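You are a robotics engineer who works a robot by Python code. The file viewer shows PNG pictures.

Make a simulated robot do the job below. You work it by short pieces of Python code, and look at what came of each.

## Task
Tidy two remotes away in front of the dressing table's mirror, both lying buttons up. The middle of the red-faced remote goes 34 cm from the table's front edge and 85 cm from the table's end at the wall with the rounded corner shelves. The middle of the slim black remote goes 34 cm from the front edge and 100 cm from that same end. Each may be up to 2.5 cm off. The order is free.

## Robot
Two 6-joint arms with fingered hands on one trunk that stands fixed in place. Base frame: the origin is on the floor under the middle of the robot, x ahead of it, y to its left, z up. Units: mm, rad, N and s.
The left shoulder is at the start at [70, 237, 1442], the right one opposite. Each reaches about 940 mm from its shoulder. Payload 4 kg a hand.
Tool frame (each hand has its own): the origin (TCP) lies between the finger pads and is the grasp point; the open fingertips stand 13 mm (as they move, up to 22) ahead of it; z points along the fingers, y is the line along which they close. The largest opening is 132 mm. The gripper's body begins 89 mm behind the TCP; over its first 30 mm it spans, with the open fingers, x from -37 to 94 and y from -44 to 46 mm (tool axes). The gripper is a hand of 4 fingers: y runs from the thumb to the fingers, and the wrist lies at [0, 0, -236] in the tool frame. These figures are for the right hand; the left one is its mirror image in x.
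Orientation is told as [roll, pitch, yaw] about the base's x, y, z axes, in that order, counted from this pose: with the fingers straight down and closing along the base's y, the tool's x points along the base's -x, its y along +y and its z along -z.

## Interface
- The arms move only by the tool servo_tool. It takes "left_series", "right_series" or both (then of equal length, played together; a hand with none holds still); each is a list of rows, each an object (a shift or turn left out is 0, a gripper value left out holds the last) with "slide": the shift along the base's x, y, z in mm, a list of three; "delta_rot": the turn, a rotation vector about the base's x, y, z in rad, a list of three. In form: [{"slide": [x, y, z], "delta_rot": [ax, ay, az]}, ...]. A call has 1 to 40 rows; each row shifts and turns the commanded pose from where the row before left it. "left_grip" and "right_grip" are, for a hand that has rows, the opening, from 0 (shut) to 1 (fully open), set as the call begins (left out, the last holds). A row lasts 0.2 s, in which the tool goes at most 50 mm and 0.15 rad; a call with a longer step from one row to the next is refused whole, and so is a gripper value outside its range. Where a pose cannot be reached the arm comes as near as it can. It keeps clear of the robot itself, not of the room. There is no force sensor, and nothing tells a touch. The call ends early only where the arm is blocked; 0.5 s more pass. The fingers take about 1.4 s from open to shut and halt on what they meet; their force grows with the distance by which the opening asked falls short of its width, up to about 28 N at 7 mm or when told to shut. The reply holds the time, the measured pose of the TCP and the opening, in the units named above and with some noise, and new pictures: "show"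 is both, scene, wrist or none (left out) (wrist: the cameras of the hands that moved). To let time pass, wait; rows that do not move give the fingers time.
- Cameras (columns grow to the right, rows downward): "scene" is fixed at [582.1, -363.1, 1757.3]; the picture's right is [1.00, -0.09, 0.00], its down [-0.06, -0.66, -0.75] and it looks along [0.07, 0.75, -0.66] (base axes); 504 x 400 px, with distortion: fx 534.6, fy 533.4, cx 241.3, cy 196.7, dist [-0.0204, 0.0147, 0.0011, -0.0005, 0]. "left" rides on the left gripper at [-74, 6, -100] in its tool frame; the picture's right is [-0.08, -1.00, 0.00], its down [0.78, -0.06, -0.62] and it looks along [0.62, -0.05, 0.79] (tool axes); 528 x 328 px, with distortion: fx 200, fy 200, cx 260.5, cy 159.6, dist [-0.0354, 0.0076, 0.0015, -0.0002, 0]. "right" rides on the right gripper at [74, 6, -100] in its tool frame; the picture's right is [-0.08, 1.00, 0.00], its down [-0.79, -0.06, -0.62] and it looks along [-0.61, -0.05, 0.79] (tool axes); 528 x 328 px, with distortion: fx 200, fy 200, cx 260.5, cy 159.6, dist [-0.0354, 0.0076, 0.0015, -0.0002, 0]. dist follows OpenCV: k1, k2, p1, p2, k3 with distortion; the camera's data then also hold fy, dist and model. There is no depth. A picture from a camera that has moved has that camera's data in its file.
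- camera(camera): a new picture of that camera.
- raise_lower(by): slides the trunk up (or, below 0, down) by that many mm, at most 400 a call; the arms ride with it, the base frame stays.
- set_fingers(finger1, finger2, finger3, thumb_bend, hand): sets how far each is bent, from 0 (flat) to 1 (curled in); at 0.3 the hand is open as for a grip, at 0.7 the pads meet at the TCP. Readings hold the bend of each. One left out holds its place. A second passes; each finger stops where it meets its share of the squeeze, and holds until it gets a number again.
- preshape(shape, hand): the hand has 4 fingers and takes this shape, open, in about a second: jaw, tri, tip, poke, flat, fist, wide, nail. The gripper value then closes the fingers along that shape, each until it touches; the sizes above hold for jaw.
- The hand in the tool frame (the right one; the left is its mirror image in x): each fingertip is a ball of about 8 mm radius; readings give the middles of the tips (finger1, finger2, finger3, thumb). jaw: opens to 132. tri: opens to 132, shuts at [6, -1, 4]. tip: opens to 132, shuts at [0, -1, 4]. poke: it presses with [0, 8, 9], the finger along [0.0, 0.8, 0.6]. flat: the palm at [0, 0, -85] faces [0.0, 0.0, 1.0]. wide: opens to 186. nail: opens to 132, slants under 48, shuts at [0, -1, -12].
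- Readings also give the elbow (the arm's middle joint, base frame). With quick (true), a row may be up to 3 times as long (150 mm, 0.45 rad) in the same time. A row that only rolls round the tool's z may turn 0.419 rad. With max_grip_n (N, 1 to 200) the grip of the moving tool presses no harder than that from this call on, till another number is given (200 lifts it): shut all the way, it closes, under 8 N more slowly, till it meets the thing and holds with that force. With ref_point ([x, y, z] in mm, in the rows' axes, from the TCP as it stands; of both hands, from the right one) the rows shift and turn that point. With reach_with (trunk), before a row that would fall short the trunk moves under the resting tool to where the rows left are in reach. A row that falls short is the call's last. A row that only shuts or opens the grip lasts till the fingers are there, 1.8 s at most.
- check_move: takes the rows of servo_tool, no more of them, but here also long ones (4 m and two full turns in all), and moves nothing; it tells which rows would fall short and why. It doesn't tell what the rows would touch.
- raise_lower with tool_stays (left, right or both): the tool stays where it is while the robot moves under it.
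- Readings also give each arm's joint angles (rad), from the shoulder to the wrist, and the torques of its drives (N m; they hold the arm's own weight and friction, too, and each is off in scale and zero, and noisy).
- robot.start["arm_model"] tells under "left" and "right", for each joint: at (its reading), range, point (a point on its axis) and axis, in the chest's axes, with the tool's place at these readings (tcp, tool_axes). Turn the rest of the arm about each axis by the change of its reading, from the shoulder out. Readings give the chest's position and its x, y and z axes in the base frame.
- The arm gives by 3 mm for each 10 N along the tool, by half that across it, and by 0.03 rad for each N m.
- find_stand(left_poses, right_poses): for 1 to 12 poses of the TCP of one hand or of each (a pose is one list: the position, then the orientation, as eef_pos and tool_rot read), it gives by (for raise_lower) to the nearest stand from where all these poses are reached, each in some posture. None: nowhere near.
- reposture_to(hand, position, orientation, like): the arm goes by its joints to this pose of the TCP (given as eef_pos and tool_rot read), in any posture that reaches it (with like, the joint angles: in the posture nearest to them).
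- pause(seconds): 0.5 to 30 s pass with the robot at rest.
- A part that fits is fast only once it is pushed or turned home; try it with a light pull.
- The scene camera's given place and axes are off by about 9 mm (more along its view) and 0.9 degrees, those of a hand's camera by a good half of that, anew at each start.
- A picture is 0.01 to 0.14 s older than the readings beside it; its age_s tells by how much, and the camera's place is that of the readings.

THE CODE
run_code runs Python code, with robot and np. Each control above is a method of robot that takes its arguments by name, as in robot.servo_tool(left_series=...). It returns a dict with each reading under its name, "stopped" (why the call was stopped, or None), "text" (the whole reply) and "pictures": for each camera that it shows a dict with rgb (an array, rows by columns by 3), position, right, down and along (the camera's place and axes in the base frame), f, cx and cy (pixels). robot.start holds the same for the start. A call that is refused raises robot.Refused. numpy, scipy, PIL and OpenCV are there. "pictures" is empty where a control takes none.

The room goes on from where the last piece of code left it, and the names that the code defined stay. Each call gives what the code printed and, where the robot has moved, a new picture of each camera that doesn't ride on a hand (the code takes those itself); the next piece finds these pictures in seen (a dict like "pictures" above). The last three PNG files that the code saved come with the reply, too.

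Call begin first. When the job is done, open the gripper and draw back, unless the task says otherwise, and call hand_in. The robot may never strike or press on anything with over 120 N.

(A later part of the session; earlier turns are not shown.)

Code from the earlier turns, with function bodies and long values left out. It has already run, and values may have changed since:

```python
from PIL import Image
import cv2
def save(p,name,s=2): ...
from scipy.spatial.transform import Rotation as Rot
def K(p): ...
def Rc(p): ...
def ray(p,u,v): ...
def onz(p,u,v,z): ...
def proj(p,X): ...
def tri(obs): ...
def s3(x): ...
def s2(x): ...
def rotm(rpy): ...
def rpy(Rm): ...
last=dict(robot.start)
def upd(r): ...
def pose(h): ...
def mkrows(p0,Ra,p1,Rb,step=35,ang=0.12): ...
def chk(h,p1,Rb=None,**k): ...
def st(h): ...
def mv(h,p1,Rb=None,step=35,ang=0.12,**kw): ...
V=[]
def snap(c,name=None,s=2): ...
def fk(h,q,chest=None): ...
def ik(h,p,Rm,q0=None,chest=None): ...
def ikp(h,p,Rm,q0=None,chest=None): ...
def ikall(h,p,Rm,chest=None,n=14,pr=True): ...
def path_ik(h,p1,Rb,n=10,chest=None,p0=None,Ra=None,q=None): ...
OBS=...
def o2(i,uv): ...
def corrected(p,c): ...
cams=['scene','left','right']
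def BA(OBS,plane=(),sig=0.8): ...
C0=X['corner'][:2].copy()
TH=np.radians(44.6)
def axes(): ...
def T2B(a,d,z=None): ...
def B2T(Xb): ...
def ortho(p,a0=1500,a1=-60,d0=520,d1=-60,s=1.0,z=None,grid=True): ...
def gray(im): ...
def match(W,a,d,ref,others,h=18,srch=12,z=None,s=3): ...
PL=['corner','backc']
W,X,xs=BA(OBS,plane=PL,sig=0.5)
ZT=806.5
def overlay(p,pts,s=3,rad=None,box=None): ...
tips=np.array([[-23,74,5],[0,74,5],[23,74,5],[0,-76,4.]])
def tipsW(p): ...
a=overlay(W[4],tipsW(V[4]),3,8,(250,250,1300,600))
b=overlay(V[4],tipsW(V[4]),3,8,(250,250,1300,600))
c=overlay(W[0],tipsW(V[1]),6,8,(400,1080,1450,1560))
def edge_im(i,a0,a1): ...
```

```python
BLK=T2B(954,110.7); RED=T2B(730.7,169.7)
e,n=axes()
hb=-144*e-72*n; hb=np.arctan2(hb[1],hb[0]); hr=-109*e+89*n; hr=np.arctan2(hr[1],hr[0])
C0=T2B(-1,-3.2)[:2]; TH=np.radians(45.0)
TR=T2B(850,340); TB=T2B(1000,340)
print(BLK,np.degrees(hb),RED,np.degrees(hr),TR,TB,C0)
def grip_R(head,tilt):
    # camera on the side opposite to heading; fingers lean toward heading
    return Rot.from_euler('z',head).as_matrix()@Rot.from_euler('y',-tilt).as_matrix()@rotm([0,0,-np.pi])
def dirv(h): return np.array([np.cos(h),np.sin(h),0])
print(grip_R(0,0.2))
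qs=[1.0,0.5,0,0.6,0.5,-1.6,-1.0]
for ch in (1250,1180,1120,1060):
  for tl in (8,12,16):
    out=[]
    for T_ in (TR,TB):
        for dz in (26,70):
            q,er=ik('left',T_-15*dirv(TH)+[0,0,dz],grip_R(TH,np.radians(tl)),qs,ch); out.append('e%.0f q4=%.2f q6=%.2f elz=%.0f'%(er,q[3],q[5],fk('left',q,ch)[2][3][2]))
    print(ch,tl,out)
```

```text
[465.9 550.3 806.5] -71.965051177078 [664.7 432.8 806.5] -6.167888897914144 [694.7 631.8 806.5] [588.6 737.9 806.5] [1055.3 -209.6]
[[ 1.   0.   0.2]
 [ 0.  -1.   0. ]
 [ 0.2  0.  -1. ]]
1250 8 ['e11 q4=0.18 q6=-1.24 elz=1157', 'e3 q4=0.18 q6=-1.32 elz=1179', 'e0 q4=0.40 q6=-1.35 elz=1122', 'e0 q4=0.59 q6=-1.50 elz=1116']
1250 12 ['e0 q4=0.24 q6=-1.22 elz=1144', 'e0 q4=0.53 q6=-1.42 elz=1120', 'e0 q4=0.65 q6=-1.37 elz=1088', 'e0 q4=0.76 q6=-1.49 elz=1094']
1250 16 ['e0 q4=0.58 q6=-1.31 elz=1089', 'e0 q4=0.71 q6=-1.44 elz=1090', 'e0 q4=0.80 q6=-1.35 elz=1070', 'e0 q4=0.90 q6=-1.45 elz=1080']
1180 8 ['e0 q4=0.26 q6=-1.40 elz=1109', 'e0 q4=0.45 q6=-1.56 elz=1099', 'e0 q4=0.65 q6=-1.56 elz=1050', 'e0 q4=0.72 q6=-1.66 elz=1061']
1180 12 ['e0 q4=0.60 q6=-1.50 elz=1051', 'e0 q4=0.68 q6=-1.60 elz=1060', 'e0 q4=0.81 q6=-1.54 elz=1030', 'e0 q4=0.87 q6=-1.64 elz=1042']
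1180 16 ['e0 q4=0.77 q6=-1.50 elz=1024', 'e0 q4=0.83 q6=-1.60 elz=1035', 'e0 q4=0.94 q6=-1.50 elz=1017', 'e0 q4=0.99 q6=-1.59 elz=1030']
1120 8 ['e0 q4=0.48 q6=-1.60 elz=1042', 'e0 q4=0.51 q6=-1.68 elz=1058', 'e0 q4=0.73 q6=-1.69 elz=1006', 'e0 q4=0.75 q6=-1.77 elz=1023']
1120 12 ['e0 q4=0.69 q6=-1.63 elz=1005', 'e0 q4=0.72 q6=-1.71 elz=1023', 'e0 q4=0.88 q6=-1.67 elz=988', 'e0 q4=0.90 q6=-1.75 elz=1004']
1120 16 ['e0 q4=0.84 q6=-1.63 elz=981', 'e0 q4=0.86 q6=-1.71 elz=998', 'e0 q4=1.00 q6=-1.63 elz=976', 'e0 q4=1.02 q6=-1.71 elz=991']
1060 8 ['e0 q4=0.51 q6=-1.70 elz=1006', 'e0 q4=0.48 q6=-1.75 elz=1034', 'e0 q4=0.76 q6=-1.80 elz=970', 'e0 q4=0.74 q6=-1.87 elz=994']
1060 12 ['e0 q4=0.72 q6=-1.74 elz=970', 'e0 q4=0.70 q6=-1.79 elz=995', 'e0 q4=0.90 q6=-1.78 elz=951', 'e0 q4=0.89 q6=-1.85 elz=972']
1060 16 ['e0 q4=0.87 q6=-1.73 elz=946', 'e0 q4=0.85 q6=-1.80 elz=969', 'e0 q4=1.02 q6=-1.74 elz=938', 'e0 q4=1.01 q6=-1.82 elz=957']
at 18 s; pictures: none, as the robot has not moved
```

```python
TL=np.radians(10)
for ch in (1300,1240,1180):
    print(ch)
    for z in (830,900,950):
        ikp('left',BLK*[1,1,0]+[0,0,z]-8*dirv(hb),grip_R(hb,TL),[0.2,0.8,0,1.6,0.8,-1.7,-2.5],ch)
    for z in (830,900):
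        ikp('left',RED*[1,1,0]+[0,0,z]-8*dirv(hr),grip_R(hr,TL),[0.6,0.3,0,1.2,0.3,-1.7,-1.5],ch)
for g in (0.28,0.4,0.55):
    r=upd(robot.servo_tool(left_series=[{'slide':[0,0,0]}]*3,left_grip=g)); print(g,r['left_opening'],r['left_fingertips'],r['left_bend'])
```

```text
1300
left [463.4 557.9 830. ] q [0.07, 0.94, 0.0, 1.4, 1.11, -1.51, -2.97] err 0.0 elbow [ 116.4  525.3 1090.9] wrist [ 450.7  596.9 1062.7]
left [463.4 557.9 900. ] q [0.06, 1.09, 0.0, 1.52, 1.25, -1.56, -2.87] err 0.0 elbow [ 110.4  553.9 1135.8] wrist [ 450.7  596.9 1132.7]
left [463.4 557.9 950. ] q [0.06, 1.2, 0.0, 1.58, 1.36, -1.58, -2.81] err 0.0 elbow [ 108.8  570.4 1172. ] wrist [ 450.7  596.9 1182.7]
left [656.7 433.6 830. ] q [0.59, 0.38, 0.0, 1.1, 0.37, -1.55, -1.85] err 0.0 elbow [ 280.3  370.3 1041.2] wrist [ 615.9  438.  1062.7]
left [656.7 433.6 900. ] q [0.63, 0.42, 0.0, 1.24, 0.39, -1.72, -1.81] err 0.0 elbow [ 287.1  381.4 1053.1] wrist [ 615.9  438.  1132.7]
1240
left [463.4 557.9 830. ] q [0.06, 1.07, 0.0, 1.51, 1.23, -1.55, -2.88] err 0.0 elbow [ 110.9  550.1 1068.9] wrist [ 450.7  596.9 1062.7]
left [463.4 557.9 900. ] q [0.06, 1.22, 0.0, 1.59, 1.39, -1.58, -2.8] err 0.0 elbow [ 108.7  573.1 1119.4] wrist [ 450.7  596.9 1132.7]
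left [463.4 557.9 950. ] q [0.09, 1.32, 0.0, 1.62, 1.49, -1.61, -2.76] err 0.0 elbow [ 109.1  583.6 1154.1] wrist [ 450.7  596.9 1182.7]
left [656.7 433.6 830. ] q [0.62, 0.41, 0.0, 1.22, 0.39, -1.7, -1.81] err 0.0 elbow [285.5 380.  990.9] wrist [ 615.9  438.  1062.7]
left [656.7 433.6 900. ] q [0.69, 0.44, 0.0, 1.32, 0.41, -1.85, -1.78] err 0.0 elbow [ 299.6  388.7 1009.4] wrist [ 615.9  438.  1132.7]
1180
left [463.4 557.9 830. ] q [0.06, 1.2, 0.0, 1.58, 1.36, -1.58, -2.81] err 0.0 elbow [ 108.8  570.4 1052. ] wrist [ 450.7  596.9 1062.7]
left [463.4 557.9 900. ] q [0.1, 1.33, 0.0, 1.63, 1.5, -1.62, -2.76] err 0.0 elbow [ 109.4  585.  1100. ] wrist [ 450.7  596.9 1132.7]
left [463.4 557.9 950. ] q [0.2, 1.37, 0.0, 1.64, 1.55, -1.71, -2.73] err 0.0 elbow [ 114.   587.9 1117.3] wrist [ 450.7  596.9 1182.7]
left [656.7 433.6 830. ] q [0.68, 0.44, 0.0, 1.31, 0.41, -1.83, -1.79] err 0.0 elbow [297.2 387.6 946.3] wrist [ 615.9  438.  1062.7]
left [656.7 433.6 900. ] q [0.77, 0.45, 0.0, 1.36, 0.42, -1.98, -1.77] err 0.0 elbow [316.7 393.1 971. ] wrist [ 615.9  438.  1132.7]
0.28 36.6 [[-22.3, 25.3, 5.8], [-0.1, 25.9, 5.4], [23.1, 25.9, 4.6], [0.0, -27.0, 2.2]] [0.59, 0.59, 0.59, 0.59]
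0.4 52.9 [[-22.6, 33.7, 4.6], [0.2, 34.4, 4.8], [23.4, 34.4, 4.6], [-0.4, -35.7, 3.0]] [0.54, 0.54, 0.54, 0.54]
0.55 71.1 [[-22.3, 43.7, 4.7], [-0.5, 44.4, 4.1], [22.7, 43.5, 5.4], [-0.1, -44.9, 3.1]] [0.48, 0.48, 0.48, 0.49]
at 22 s; pictures: scene
```

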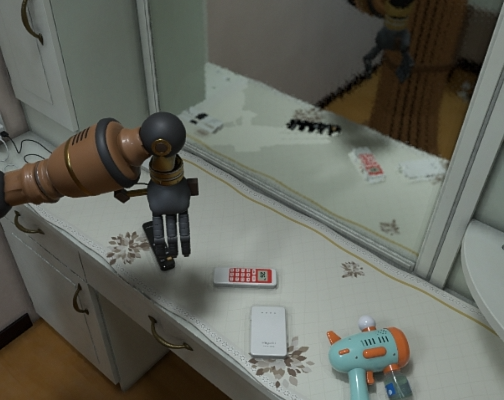

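```python
def GR(head,tilt,roll=0.04):
    # roll: lowers the thumb (tool -y) a little
    return grip_R(head,tilt)@Rot.from_euler('x',-roll).as_matrix()
Rt_=GR(0,np.radians(4)); print([(Rt_@t) for t in np.array([[-23,26,5.2],[0,26,5.2],[23,26,5.2],[0,-27,2.5]])])
def Z(p,z): return np.array([p[0],p[1],z],float)
for ch in (1200,1150,1120):
    print('--- chest',ch)
    tb=np.radians(4.5)
    q=ikp('left',Z(BLK-12*dirv(hb),821),GR(hb,tb),[0.2,0.8,0,1.6,0.8,-1.7,-2.5],ch)
    q=ikp('left',Z(BLK-12*dirv(hb),880),GR(hb,tb),q,ch)
    q=path_ik('left',Z(TB-12*dirv(TH),880),GR(TH,tb),3,ch,Z(BLK-12*dirv(hb),880),GR(hb,tb),q)
    q=ikp('left',Z(TB-12*dirv(TH),821),GR(TH,tb),q,ch)
    tr=np.radians(8)
    q=ikp('left',Z(RED-15*dirv(hr),823),GR(hr,tr),[0.6,0.3,0,1.2,0.3,-1.7,-1.5],ch)
    q=ikp('left',Z(RED-15*dirv(hr),870),GR(hr,tr),q,ch)
    q=path_ik('left',Z(TR-15*dirv(TH),870),GR(TH,tr),2,ch,Z(RED-15*dirv(hr),870),GR(hr,tr),q)
    q=ikp('left',Z(TR-15*dirv(TH),823),GR(TH,tr),q,ch)
```

```text
[array([-22.7, -26.2,  -5.8]), array([  0.3, -26.2,  -4.1]), array([ 23.2, -26.2,  -2.5]), array([ 0.2, 26.9, -3.6])]
--- chest 1200
left [462.2 561.7 821. ] q [0.14, 1.05, 0.0, 1.55, 1.14, -1.71, -2.84] err 0.0 elbow [ 125.2  547.8 1028.6] wrist [ 465.4  582.2 1056.4]
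left [462.2 561.7 880. ] q [0.18, 1.15, 0.0, 1.6, 1.24, -1.78, -2.78] err 0.0 elbow [ 127.2  563.3 1061.3] wrist [ 465.4  582.2 1115.4]
left [501.5 617.6 880. ] q [0.39, 1.03, 0.0, 1.34, 1.05, -1.81, -2.33] err 0.0 elbow [ 168.8  543.9 1041.9] wrist [ 491.1  635.6 1115.4]
left [540.8 673.5 880. ] q [0.65, 0.92, 0.0, 1.03, 0.78, -1.78, -1.89] err 0.0 elbow [ 226.1  521.1 1045.4] wrist [ 521.4  681.  1115.4]
left [580.1 729.4 880. ] q [1.09, 0.8, 0.0, 0.45, 0.37, -1.59, -1.49] err 0.0 elbow [ 305.7  493.2 1111.9] wrist [ 560.4  723.  1115.4]
left [580.1 729.4 821. ] q [1.16, 0.76, 0.0, 0.18, 0.32, -1.37, -1.55] err 2.4 elbow [ 319.7  484.5 1126.8] wrist [ 558.2  720.8 1056.7]
left [649.8 434.4 823. ] q [0.66, 0.44, 0.0, 1.25, 0.44, -1.81, -1.8] err 0.0 elbow [293.3 388.6 963.2] wrist [ 618.1  447.3 1056.8]
left [649.8 434.4 870. ] q [0.71, 0.45, 0.0, 1.3, 0.46, -1.91, -1.78] err 0.0 elbow [303.8 393.8 977.1] wrist [ 618.1  447.3 1103.8]
left [666.9 527.8 870. ] q [0.83, 0.54, 0.0, 1.03, 0.41, -1.77, -1.51] err 0.0 elbow [ 317.9  421.1 1016.8] wrist [ 632.8  525.8 1103.8]
left [684.1 621.2 870. ] q [1.16, 0.57, 0.0, 0.42, 0.22, -1.5, -1.3] err 0.0 elbow [ 359.1  429.8 1109.5] wrist [ 654.2  604.7 1103.8]
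left [684.1 621.2 823. ] q [1.23, 0.55, 0.0, 0.18, 0.18, -1.31, -1.33] err 2.2 elbow [ 367.6  424.2 1127. ] wrist [ 651.8  603.2 1057. ]
--- chest 1150
left [462.2 561.7 821. ] q [0.17, 1.13, 0.0, 1.59, 1.23, -1.77, -2.79] err 0.0 elbow [ 126.6  561.4 1006.6] wrist [ 465.4  582.2 1056.4]
left [462.2 561.7 880. ] q [0.26, 1.2, 0.0, 1.63, 1.31, -1.85, -2.75] err 0.0 elbow [ 132.6  570.7 1033. ] wrist [ 465.4  582.2 1115.4]
left [501.5 617.6 880. ] q [0.47, 1.06, 0.0, 1.37, 1.07, -1.91, -2.3] err 0.0 elbow [ 176.4  549.7 1009.1] wrist [ 491.1  635.6 1115.4]
left [540.8 673.5 880. ] q [0.72, 0.94, 0.0, 1.07, 0.77, -1.88, -1.88] err 0.0 elbow [ 233.4  525.7 1012.4] wrist [ 521.4  681.  1115.4]
left [580.1 729.4 880. ] q [1.13, 0.81, 0.0, 0.53, 0.36, -1.7, -1.48] err 0.0 elbow [ 305.4  497.2 1073.9] wrist [ 560.4  723.  1115.4]
left [580.1 729.4 821. ] q [1.09, 0.79, 0.0, 0.43, 0.37, -1.56, -1.49] err 0.0 elbow [ 306.7  492.1 1061.5] wrist [ 560.4  723.  1056.4]
left [649.8 434.4 823. ] q [0.72, 0.45, 0.0, 1.3, 0.46, -1.91, -1.78] err 0.0 elbow [304.6 394.1 928.1] wrist [ 618.1  447.3 1056.8]
left [649.8 434.4 870. ] q [0.78, 0.46, 0.0, 1.33, 0.46, -2.01, -1.77] err 0.1 elbow [317.9 397.3 945.5] wrist [ 618.1  447.3 1103.8]
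left [666.9 527.8 870. ] q [0.9, 0.55, 0.0, 1.07, 0.4, -1.87, -1.51] err 0.0 elbow [327.5 424.6 984.4] wrist [ 632.8  525.8 1103.8]
left [684.1 621.2 870. ] q [1.19, 0.58, 0.0, 0.52, 0.21, -1.62, -1.29] err 0.0 elbow [ 359.1  433.5 1067.7] wrist [ 654.2  604.7 1103.8]
left [684.1 621.2 823. ] q [1.16, 0.57, 0.0, 0.43, 0.22, -1.51, -1.3] err 0.0 elbow [ 358.9  430.1 1059.4] wrist [ 654.2  604.7 1056.8]
--- chest 1120
left [462.2 561.7 821. ] q [0.21, 1.17, 0.0, 1.61, 1.27, -1.81, -2.77] err 0.0 elbow [128.9 567.2 991.5] wrist [ 465.4  582.2 1056.4]
left [462.2 561.7 880. ] q [0.32, 1.21, 0.0, 1.63, 1.33, -1.92, -2.74] err 0.0 elbow [ 138.8  572.3 1011. ] wrist [ 465.4  582.2 1115.4]
left [501.5 617.6 880. ] q [0.53, 1.07, 0.0, 1.38, 1.07, -1.97, -2.3] err 0.0 elbow [184.1 550.9 988. ] wrist [ 491.1  635.6 1115.4]
left [540.8 673.5 880. ] q [0.78, 0.94, 0.0, 1.07, 0.75, -1.94, -1.88] err 0.0 elbow [240.4 526.6 993.4] wrist [ 521.4  681.  1115.4]
left [580.1 729.4 880. ] q [1.18, 0.82, 0.0, 0.54, 0.32, -1.75, -1.48] err 0.0 elbow [ 308.2  498.  1056.3] wrist [ 560.4  723.  1115.4]
left [580.1 729.4 821. ] q [1.1, 0.81, 0.0, 0.5, 0.37, -1.64, -1.48] err 0.0 elbow [ 304.6  495.3 1035.4] wrist [ 560.4  723.  1056.4]
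left [649.8 434.4 823. ] q [0.76, 0.46, 0.0, 1.32, 0.46, -1.97, -1.77] err 0.0 elbow [312.8 396.3 908.8] wrist [ 618.1  447.3 1056.8]
left [649.8 434.4 870. ] q [0.82, 0.48, 0.0, 1.33, 0.49, -2.01, -1.77] err 16.1 elbow [322.5 402.3 925.4] wrist [ 616.9  453.8 1093.9]
left [666.9 527.8 870. ] q [0.94, 0.56, 0.0, 1.08, 0.39, -1.92, -1.51] err 0.0 elbow [334.5 425.6 967.1] wrist [ 632.8  525.8 1103.8]
left [684.1 621.2 870. ] q [1.23, 0.58, 0.0, 0.54, 0.19, -1.68, -1.3] err 0.0 elbow [ 361.4  434.4 1049. ] wrist [ 654.2  604.7 1103.8]
left [684.1 621.2 823. ] q [1.17, 0.58, 0.0, 0.5, 0.22, -1.58, -1.3] err 0.0 elbow [ 358.4  432.5 1033.1] wrist [ 654.2  604.7 1056.8]
at 22 s; pictures: none, as the robot has not moved
```

```python
r=chk('right',[650,-237,1030],rotm([0,0,0]))
if 'every row' in r['text']: mv('right',[650,-237,1030],rotm([0,0,0]))
mv('left',[480,500,1010],GR(-0.5,np.radians(5.5)))
r=upd(robot.raise_lower(by=-90)); st('left'); st('right')
r=upd(robot.raise_lower(by=-140,tool_stays='left')); st('left'); st('right')
```

```text
every row is in reach
right fingertips at the last pose, as now bent (base frame): [[626.0, -163.0, 1026.0], [649.0, -163.0, 1026.0], [672.0, -163.0, 1026.0], [649.0, -312.0, 1027.0]]
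right pos [ 648.9 -236.8 1030.5] rot [0.003, 0.004, 0.003] open 132.0 q [0.672, 0.003, 0.0, 1.243, 0.007, -1.92, -1.574] elbow [319.2, -240.8, 1180.6] chest [-1.0, -0.9, 1442.6] stopped None
left pos [ 481.5  501.1 1011.6] rot [0.041, 0.104, 2.644] open 71.2 q [0.087, 0.892, 0.0, 1.644, 0.977, -1.627, -2.004] elbow [118.0, 515.5, 1219.4] chest [0.2, -0.3, 1441.8] stopped None
left pos [480.1 499.7 922.7] rot [0.039, 0.104, 2.644] open 71.2 q [0.087, 0.89, 0.0, 1.644, 0.976, -1.627, -2.004] elbow [120.3, 516.7, 1130.8] chest [-0.6, 0.6, 1353.4] stopped None
right pos [ 649.  -236.7  941.3] rot [0.005, 0.007, 0.007] open 132.0 q [0.677, 0.003, 0.0, 1.234, 0.007, -1.918, -1.574] elbow [320.1, -236.6, 1094.7] chest [-0.6, 0.6, 1353.4] stopped None
left pos [480.6 499.4 922.2] rot [0.041, 0.104, 2.644] open 71.2 q [0.22, 1.112, 0.0, 1.787, 1.234, -1.794, -1.847] elbow [137.2, 556.3, 1063.3] chest [-0.2, -0.1, 1212.2] stopped None
right pos [ 649.4 -237.   802.2] rot [0.005, 0.007, 0.007] open 132.0 q [0.675, 0.003, 0.0, 1.241, 0.007, -1.923, -1.574] elbow [318.7, -237.8, 951.9] chest [-0.2, -0.1, 1212.2] stopped None
at 29 s; pictures: scene
```

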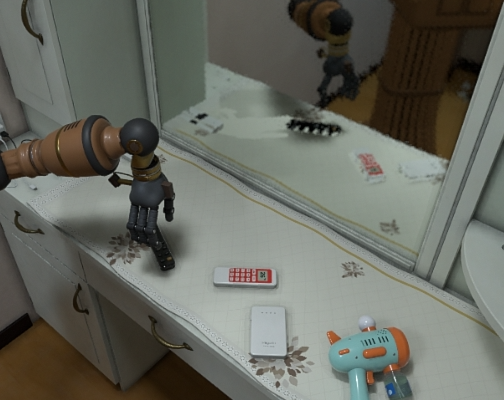

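```python
tb=np.radians(5.5); OB=13
def cal(p): return corrected(p,xs[6*cams.index(p['cam']):][:6])
snap('left')
gB=Z(BLK-OB*dirv(hb),821.5); RB=GR(hb,tb)
r=chk('left',Z(gB,875),RB)
if 'every row' in r['text']:
    mv('left',Z(gB,875),RB,step=25); robot.pause(seconds=0.5); p=snap('left')
def rect(c,h,Ln,Wd,z): return [Z(c+sx*Ln/2*dirv(h)+sy*Wd/2*dirv(h+np.pi/2),z) for sx,sy in((1,1),(1,-1),(-1,-1),(-1,1))]
def show(p,rects,pts=(),name='o1.png',s=3):
    q=cal(p); im=overlay(q,pts,s)
    for rc in rects:
        P_=np.vstack([np.linspace(rc[i],rc[(i+1)%4],8) for i in range(4)])
        cv2.polylines(im,[((proj(q,P_)+.5)*s-.5).round().astype('i4')],True,(0,255,0),1)
    Image.fromarray(im).save(name)
show(p,[rect(BLK,hb,161,38,824)],[gB+RB@t for t in np.array([[-23,44,5],[0,44,5],[23,44,5],[0,-45,3.]])])
```

```text
view 10 left [ 405.2  538.  1013.7] 0.035
every row is in reach
left fingertips at the last pose, as now bent (base frame): [[412.0, 571.0, 870.0], [419.0, 549.0, 872.0], [426.0, 527.0, 874.0], [504.0, 577.0, 870.0]]
left pos [460.6 563.5 875.5] rot [0.036, 0.098, 1.882] open 71.2 q [0.138, 1.154, 0.0, 1.587, 1.262, -1.716, -2.801] elbow [121.0, 564.3, 1072.2] chest [-0.2, 0.1, 1212.3] stopped None
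view 11 left [431.7 641.5 967.7] 0.036
at 32 s; pictures: scene, v10.png, v11.png, o1.png
```

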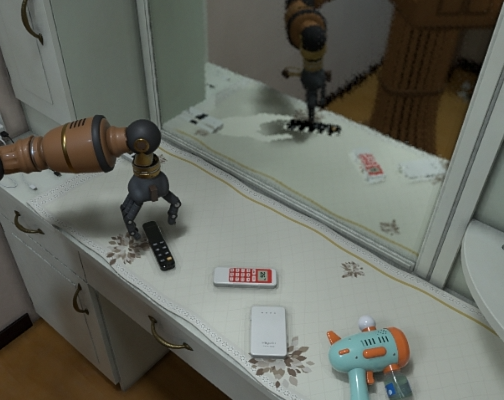

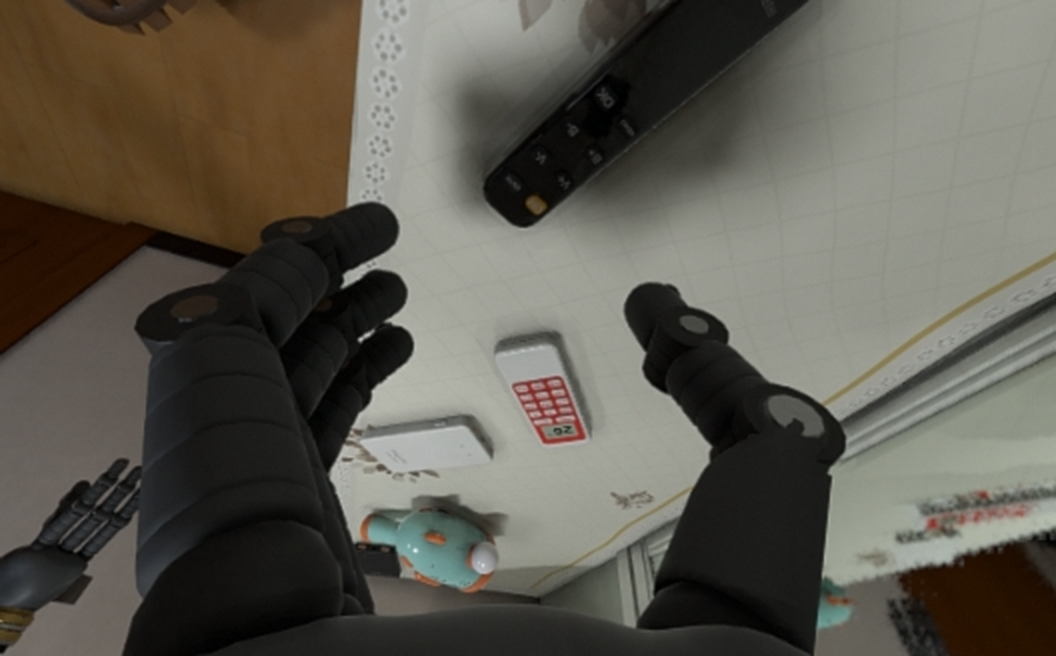

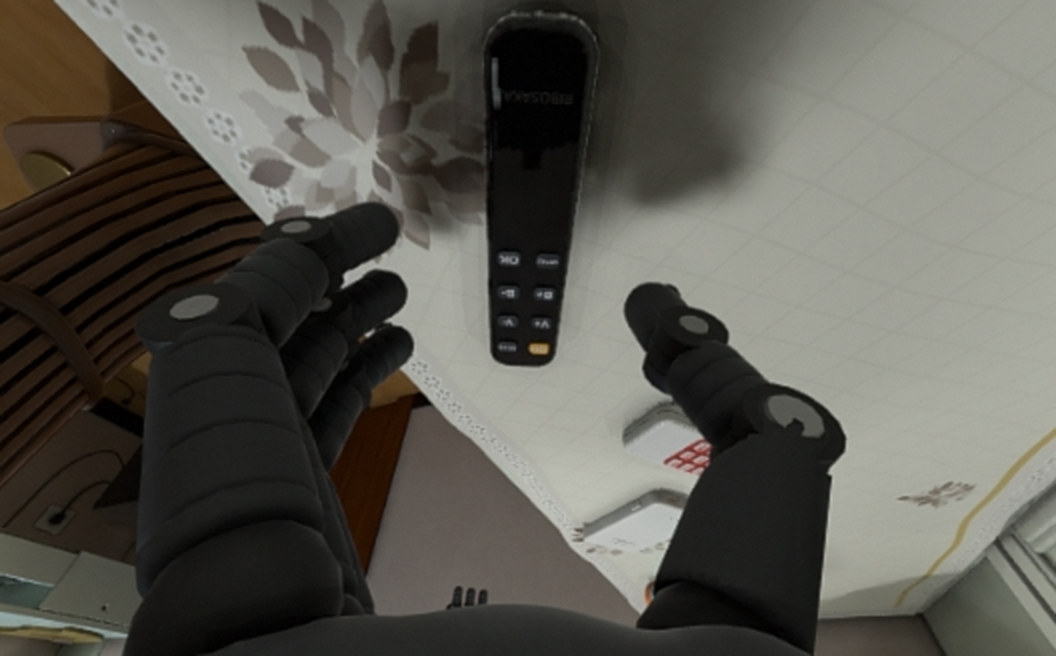

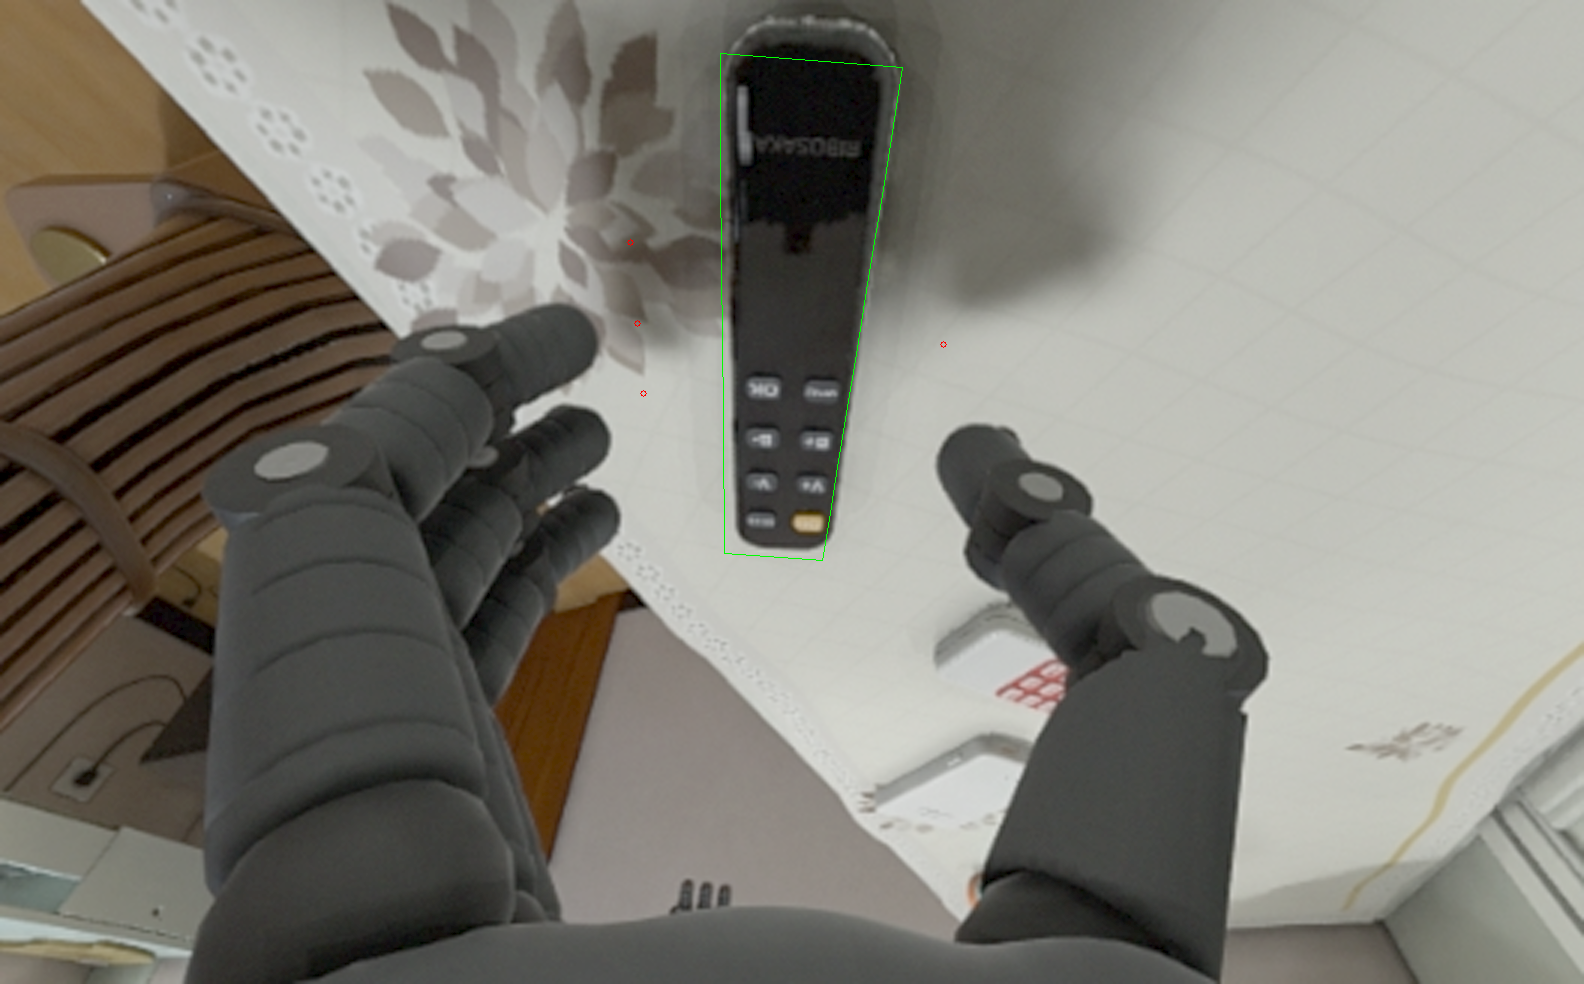

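```python
def addviews():
    global W
    W=list(W)+[cal(p) for p in V[len(W):]]
addviews()
OBS['orange'].update({10:(536,205),11:(539,348)})
OBS['ok']={10:(604,98),11:(509,259),5:(778,84)}
OBS['menu']={10:(627,127),11:(547,261),5:(775,111)}
OBS['ball'][10]=(484,557)
OBS['backc'].update({10:(540,597),11:(922,613)})
def rematch(nm,ref,oth,h):
    a,d=B2T(X[nm]); o=match(W,a,d,ref,oth,h,z=X[nm][2])
    for i in oth:
        if i in o: OBS[nm][i]=o[i]
for nm,h in (('fl1',20),('fl2',16),('fl3',14),('fl4',16)): rematch(nm,3,[11],h)
rematch('sf',5,[10,11],34); rematch('lcd',5,[10],22); rematch('redk',5,[10],20)
W,X,xs=BA(OBS,plane=PL,sig=0.5)
print(B2T(X['corner']),B2T(X['backc']))
def ortho2(p,c,h,z,Lh=110,Wh=50,s=5):
    global C0,TH
    sv=(C0.copy(),TH); C0=np.array(c[:2],float); TH=h-np.pi/2
    im=ortho(p,Lh,-Lh,Wh,-Wh,s,z,False); C0,TH=sv
    im=(255*(im/255.)**0.6).astype('u1')
    for a in range(-100,101,10): cv2.line(im,(int((Lh-a)*s),Wh*s-4),(int((Lh-a)*s),Wh*s+4),(255,0,0),1)
    for d in range(-40,41,10): cv2.line(im,(Lh*s-4,int((Wh-d)*s)),(Lh*s+4,int((Wh-d)*s)),(255,0,0),1)
    return im
Image.fromarray(np.vstack([ortho2(W[i],BLK,hb,X['ok'][2]-2,Wh=35) for i in (11,10,3,5)])).save('o1.png')
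```

```text
1043.8931974122509 75.50096960574 {11: (0.51, 1.3, 0.3)}
1004.4871365208204 40.17436243848411 {11: (0.28, -11.0, 7.3)}
1018.8860068242268 101.54434788537763 {11: (0.2, 1.0, 1.0)}
984.5964437138101 69.6181413885604 {11: (0.61, 1.3, 0.0)}
559.1104699395601 364.5744906729203 {10: (0.97, 3.7, -1.0), 11: (0.96, 3.0, 0.3)}
697.5718227162328 206.6715291744124 {10: (0.9, 2.7, 0.0)}
748.5552737200389 168.71438749934077 {10: (0.88, 1.7, -0.3)}
scene [ 0.7 -0.4 -3. ] [ 0.5  0.1 -0.6]
left [ 2.8  0.6 -5.7] [ 0.1 -0.4  0.6]
right [-1.2 -2.1  6.8] [ 0.  -0.4 -0.6]
corner [1056.  -206.5  804.3] {2: [0.2, -0.0], 6: [0.0, 0.3], 7: [-0.1, 0.8], 9: [0.6, 0.1], 5: [-0.5, -0.5]}
backc [1386.   121.6  805.5] {6: [-0.9, -0.0], 8: [0.5, 0.1], 9: [0.1, 0.1], 10: [0.1, -0.1], 11: [0.0, 0.2]}
orange [495.2 497.8 824.1] {0: [-0.3, 0.0], 3: [-0.2, 0.1], 4: [-0.4, 0.1], 5: [0.2, 0.1], 10: [-0.3, -0.1], 11: [0.0, -0.1]}
ball [894.4 253.3 867.1] {0: [-1.7, -0.1], 2: [-1.7, 0.0], 4: [-0.1, 0.6], 5: [0.7, 0.4], 7: [-0.1, -0.2], 10: [-0.2, 0.7]}
cabfl [730.5 145.8  67.3] {2: [-0.3, -0.3], 6: [-0.2, -0.2], 7: [0.3, 0.1], 8: [-0.1, 0.0], 9: [0.4, 0.2]}
hA [947.3 -74.  695.7] {2: [0.6, 0.4], 6: [-0.2, 0.0], 7: [-0.1, -0.1], 8: [0.1, -0.1], 9: [-0.3, -0.1]}
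hB [842.6  26.7 699.8] {2: [0.3, 0.3], 6: [0.5, -0.5], 7: [-0.1, -0.1], 8: [-0.5, -0.2], 9: [-0.2, 0.3]}
lcd [708.5 430.2 824.7] {5: [-0.0, 0.2], 0: [0.1, -0.1], 4: [0.1, -0.1], 10: [-0.1, -0.1]}
seam [721.8 128.8 773.6] {2: [0.8, 0.0], 6: [-0.4, 0.5], 8: [0.0, -0.1], 9: [-0.2, -0.4]}
plug [169.4 870.1 804. ] {1: [-0.1, 0.2], 3: [-0.1, -0.5], 4: [0.1, 0.1]}
wplug [117.3 805.4 809.5] {0: [0.0, -0.0], 3: [0.0, -0.0]}
whitebtn [393.3 935.7 825.6] {3: [0.0, 0.0], 0: [0.0, 0.0]}
fl1 [370.4 582.4 805.6] {3: [-0.2, 0.1], 0: [-0.1, 0.1], 1: [0.1, 0.1], 4: [0.0, 0.1]}
fl2 [373.4 529.4 805.7] {3: [-0.1, 0.0], 4: [0.0, -0.1]}
fl3 [406.5 583.1 805.6] {3: [0.0, -0.0], 0: [-0.2, 0.0], 1: [0.0, -0.1], 4: [0.1, -0.0]}
fl4 [408.3 536.2 805.7] {3: [-0.0, 0.1], 0: [-0.1, 0.1], 4: [-0.1, 0.1]}
sf [918.7 444.3 806. ] {5: [0.1, -0.1], 0: [0.2, 0.1], 6: [0.2, 0.2], 10: [0.0, -0.2], 11: [-0.1, -0.0]}
fr1 [753.1 206.4 806.1] {6: [-0.0, -0.0], 0: [0.3, 0.1], 2: [0.1, -0.0], 4: [0.2, -0.1]}
fr2 [700.8 192.9 805.9] {6: [0.1, -0.1], 0: [0.2, 0.0], 2: [-0.1, -0.0], 4: [0.1, -0.1]}
fr3 [768.3 238.5 805.6] {6: [0.1, -0.0], 0: [0.4, -0.0], 2: [0.1, -0.0], 4: [0.0, -0.3]}
fw [464.4 918.6 805.8] {3: [0.4, -0.1], 0: [0.4, -0.2]}
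ye [438.  990.9 805.7] {3: [0.1, -0.0], 0: [0.1, -0.0]}
ye2 [1289.8  145.9  805.9] {6: [0.2, -0.0], 8: [0.2, -0.1], 9: [-0.4, -0.1]}
redk [645.2 439.1 825.1] {5: [-0.1, 0.1], 0: [-0.1, -0.0], 4: [0.0, -0.1], 10: [0.1, -0.0]}
blk [480.  530.3 825.1] {5: [0.0, 0.2], 0: [-0.2, 0.1], 3: [0.0, -0.0], 4: [0.1, 0.1]}
pbt [700.9 257.5 821.2] {6: [0.0, -0.1], 0: [0.3, -0.0], 4: [-0.1, -0.1], 5: [0.1, -0.1]}
ok [460.  546.2 824.5] {10: [0.2, 0.1], 11: [0.0, 0.0], 5: [-0.1, -0.2]}
menu [475.8 552.  824.7] {10: [0.0, 0.1], 11: [0.0, -0.0], 5: [-0.0, -0.1]}
plane 805.6723831130314
[1.7 2.7] [  0.4 468.1]
at 32 s; pictures: o1.png
```

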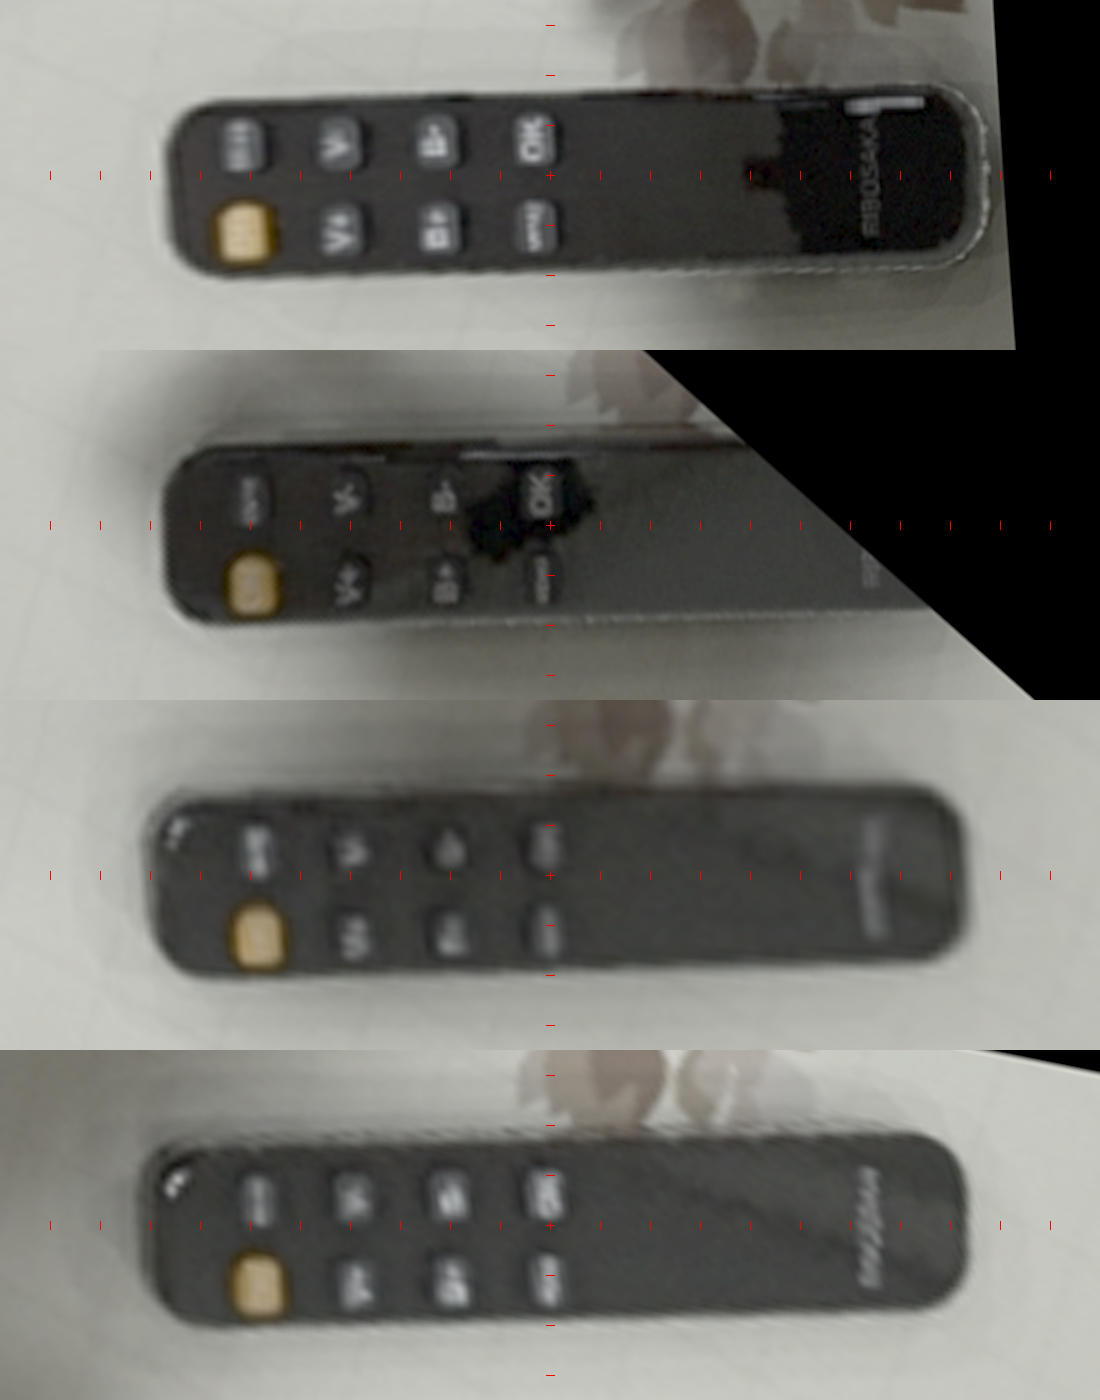

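```python
ZT=805.7
BLK=Z(BLK-4*dirv(hb)+1*dirv(hb+np.pi/2),ZT); hb+=np.radians(1.2)
OB=12
gB=Z(BLK-OB*dirv(hb),821.2); RB=GR(hb,tb)
def avgpose(h,n=4):
    ps=[];rs=[]
    for _ in range(n):
        r=upd(robot.pause(seconds=0.5)); ps.append(r[h+'_eef_pos']); rs.append(rotm(r[h+'_tool_rot']))
    last[h+'_eef_pos']=np.mean(ps,0).tolist(); last[h+'_tool_rot']=rpy(Rot.from_matrix(np.array(rs)).mean().as_matrix()).tolist()
    return pose(h)
avgpose('left',2)
mv('left',Z(gB,835),RB,step=15); print(avgpose('left',3)[0],gB)
mv('left',gB,RB,step=5); pp,RR=avgpose('left',3); print(pp,gB,Rot.from_matrix(RR@RB.T).as_rotvec()*1000, last['left_joint torques'])
p=snap('left'); show(p,[rect(BLK,hb,160,35,822.5)])
```

```text
left pos [461.6 566.  833.8] rot [0.039, 0.088, 1.9] open 71.2 q [0.134, 1.065, 0.0, 1.534, 1.157, -1.698, -2.833] elbow [124.1, 549.7, 1042.9] chest [-0.1, -0.1, 1212.3] stopped None
[461.5 566.1 833.9] [461.6 565.8 821.2]
left pos [462.  565.8 821.6] rot [0.043, 0.098, 1.912] open 71.2 q [0.127, 1.047, 0.0, 1.515, 1.147, -1.682, -2.841] elbow [124.6, 548.5, 1038.2] chest [-0.2, -0.1, 1212.3] stopped None
[462.  565.7 821.8] [461.6 565.8 821.2] [-1.9  2.5  4.2] [10.34, 16.72, -0.15, 3.4, 0.1, 0.02, 0.02]
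view 12 left [433.3 642.8 913.4] 0.027
at 38 s; pictures: scene, v12.png, o1.png
```

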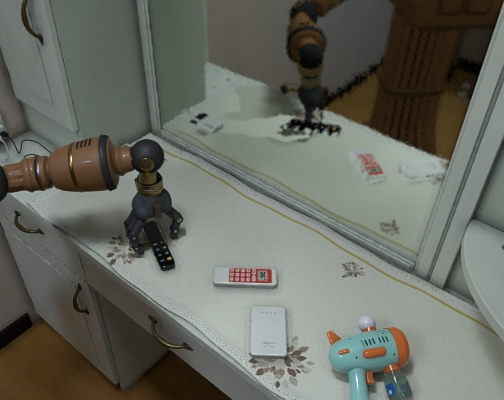

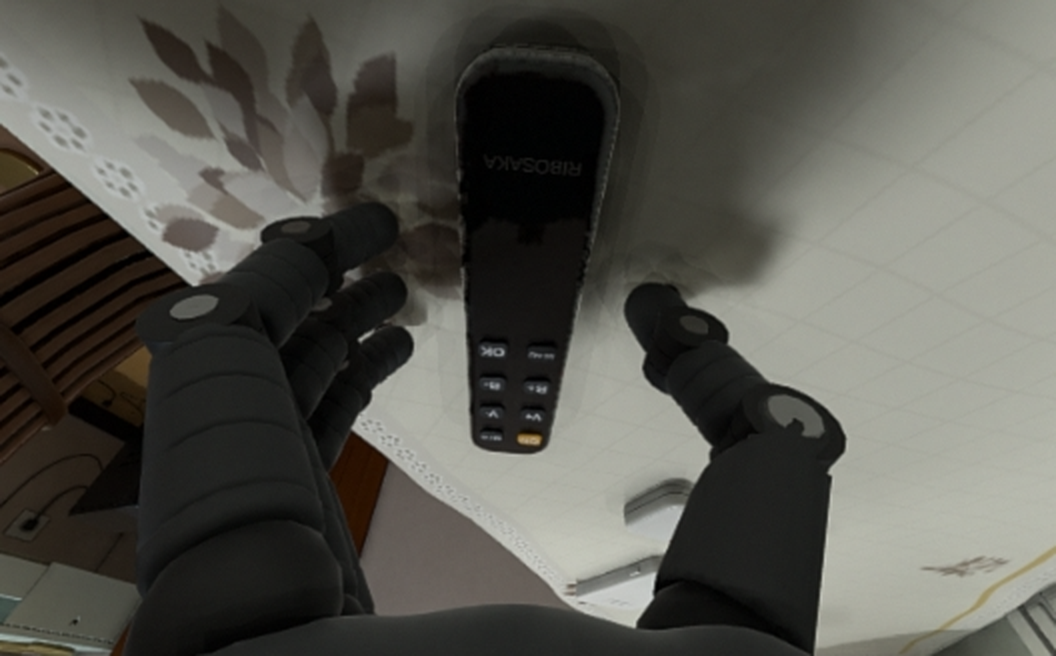

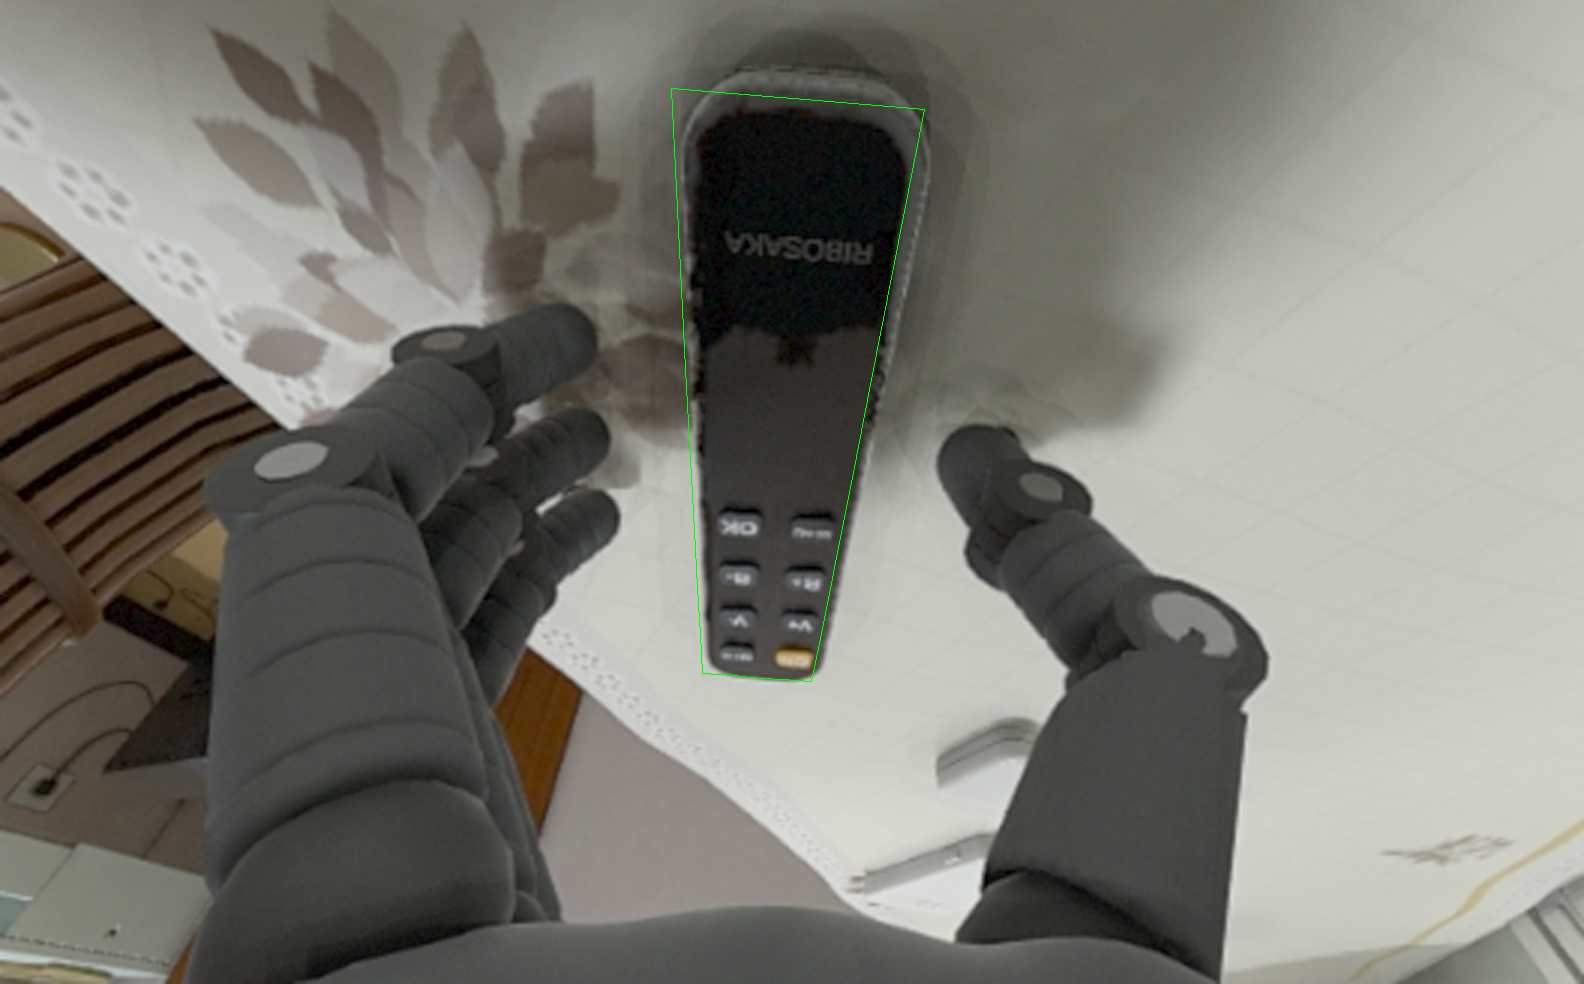

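```python
mv('left',gB+1.0*dirv(hb+np.pi/2)-[0,0,0.4],RB,step=5)
r=upd(robot.servo_tool(left_series=[{'slide':[0,0,0]}]*8,left_grip=0.0,max_grip_n=12)); st('left'); print(r['left_fingertips'],r['left_bend'])
pG,RG=avgpose('left',3); print(pG)
p=snap('left'); show(p,[rect(BLK,hb,160,35,822.5)])
```

```text
left pos [462.5 566.7 821. ] rot [0.037, 0.1, 1.909] open 71.2 q [0.124, 1.047, 0.0, 1.515, 1.148, -1.672, -2.843] elbow [121.9, 546.4, 1038.5] chest [-0.3, -0.1, 1212.3] stopped None
left pos [462.5 566.8 821. ] rot [0.037, 0.1, 1.909] open 33.0 q [0.124, 1.047, 0.0, 1.515, 1.148, -1.672, -2.843] elbow [121.9, 546.4, 1038.5] chest [-0.2, -0.1, 1212.2] stopped None
[[-24.0, 24.5, 5.1], [-0.1, 24.0, 4.2], [23.2, 24.2, 5.4], [0.3, -27.0, 4.5]] [0.6, 0.6, 0.6, 0.6]
[462.6 566.7 821. ]
view 13 left [433.  643.2 913.1] 0.03
at 42 s; pictures: scene, v13.png, o1.png
```

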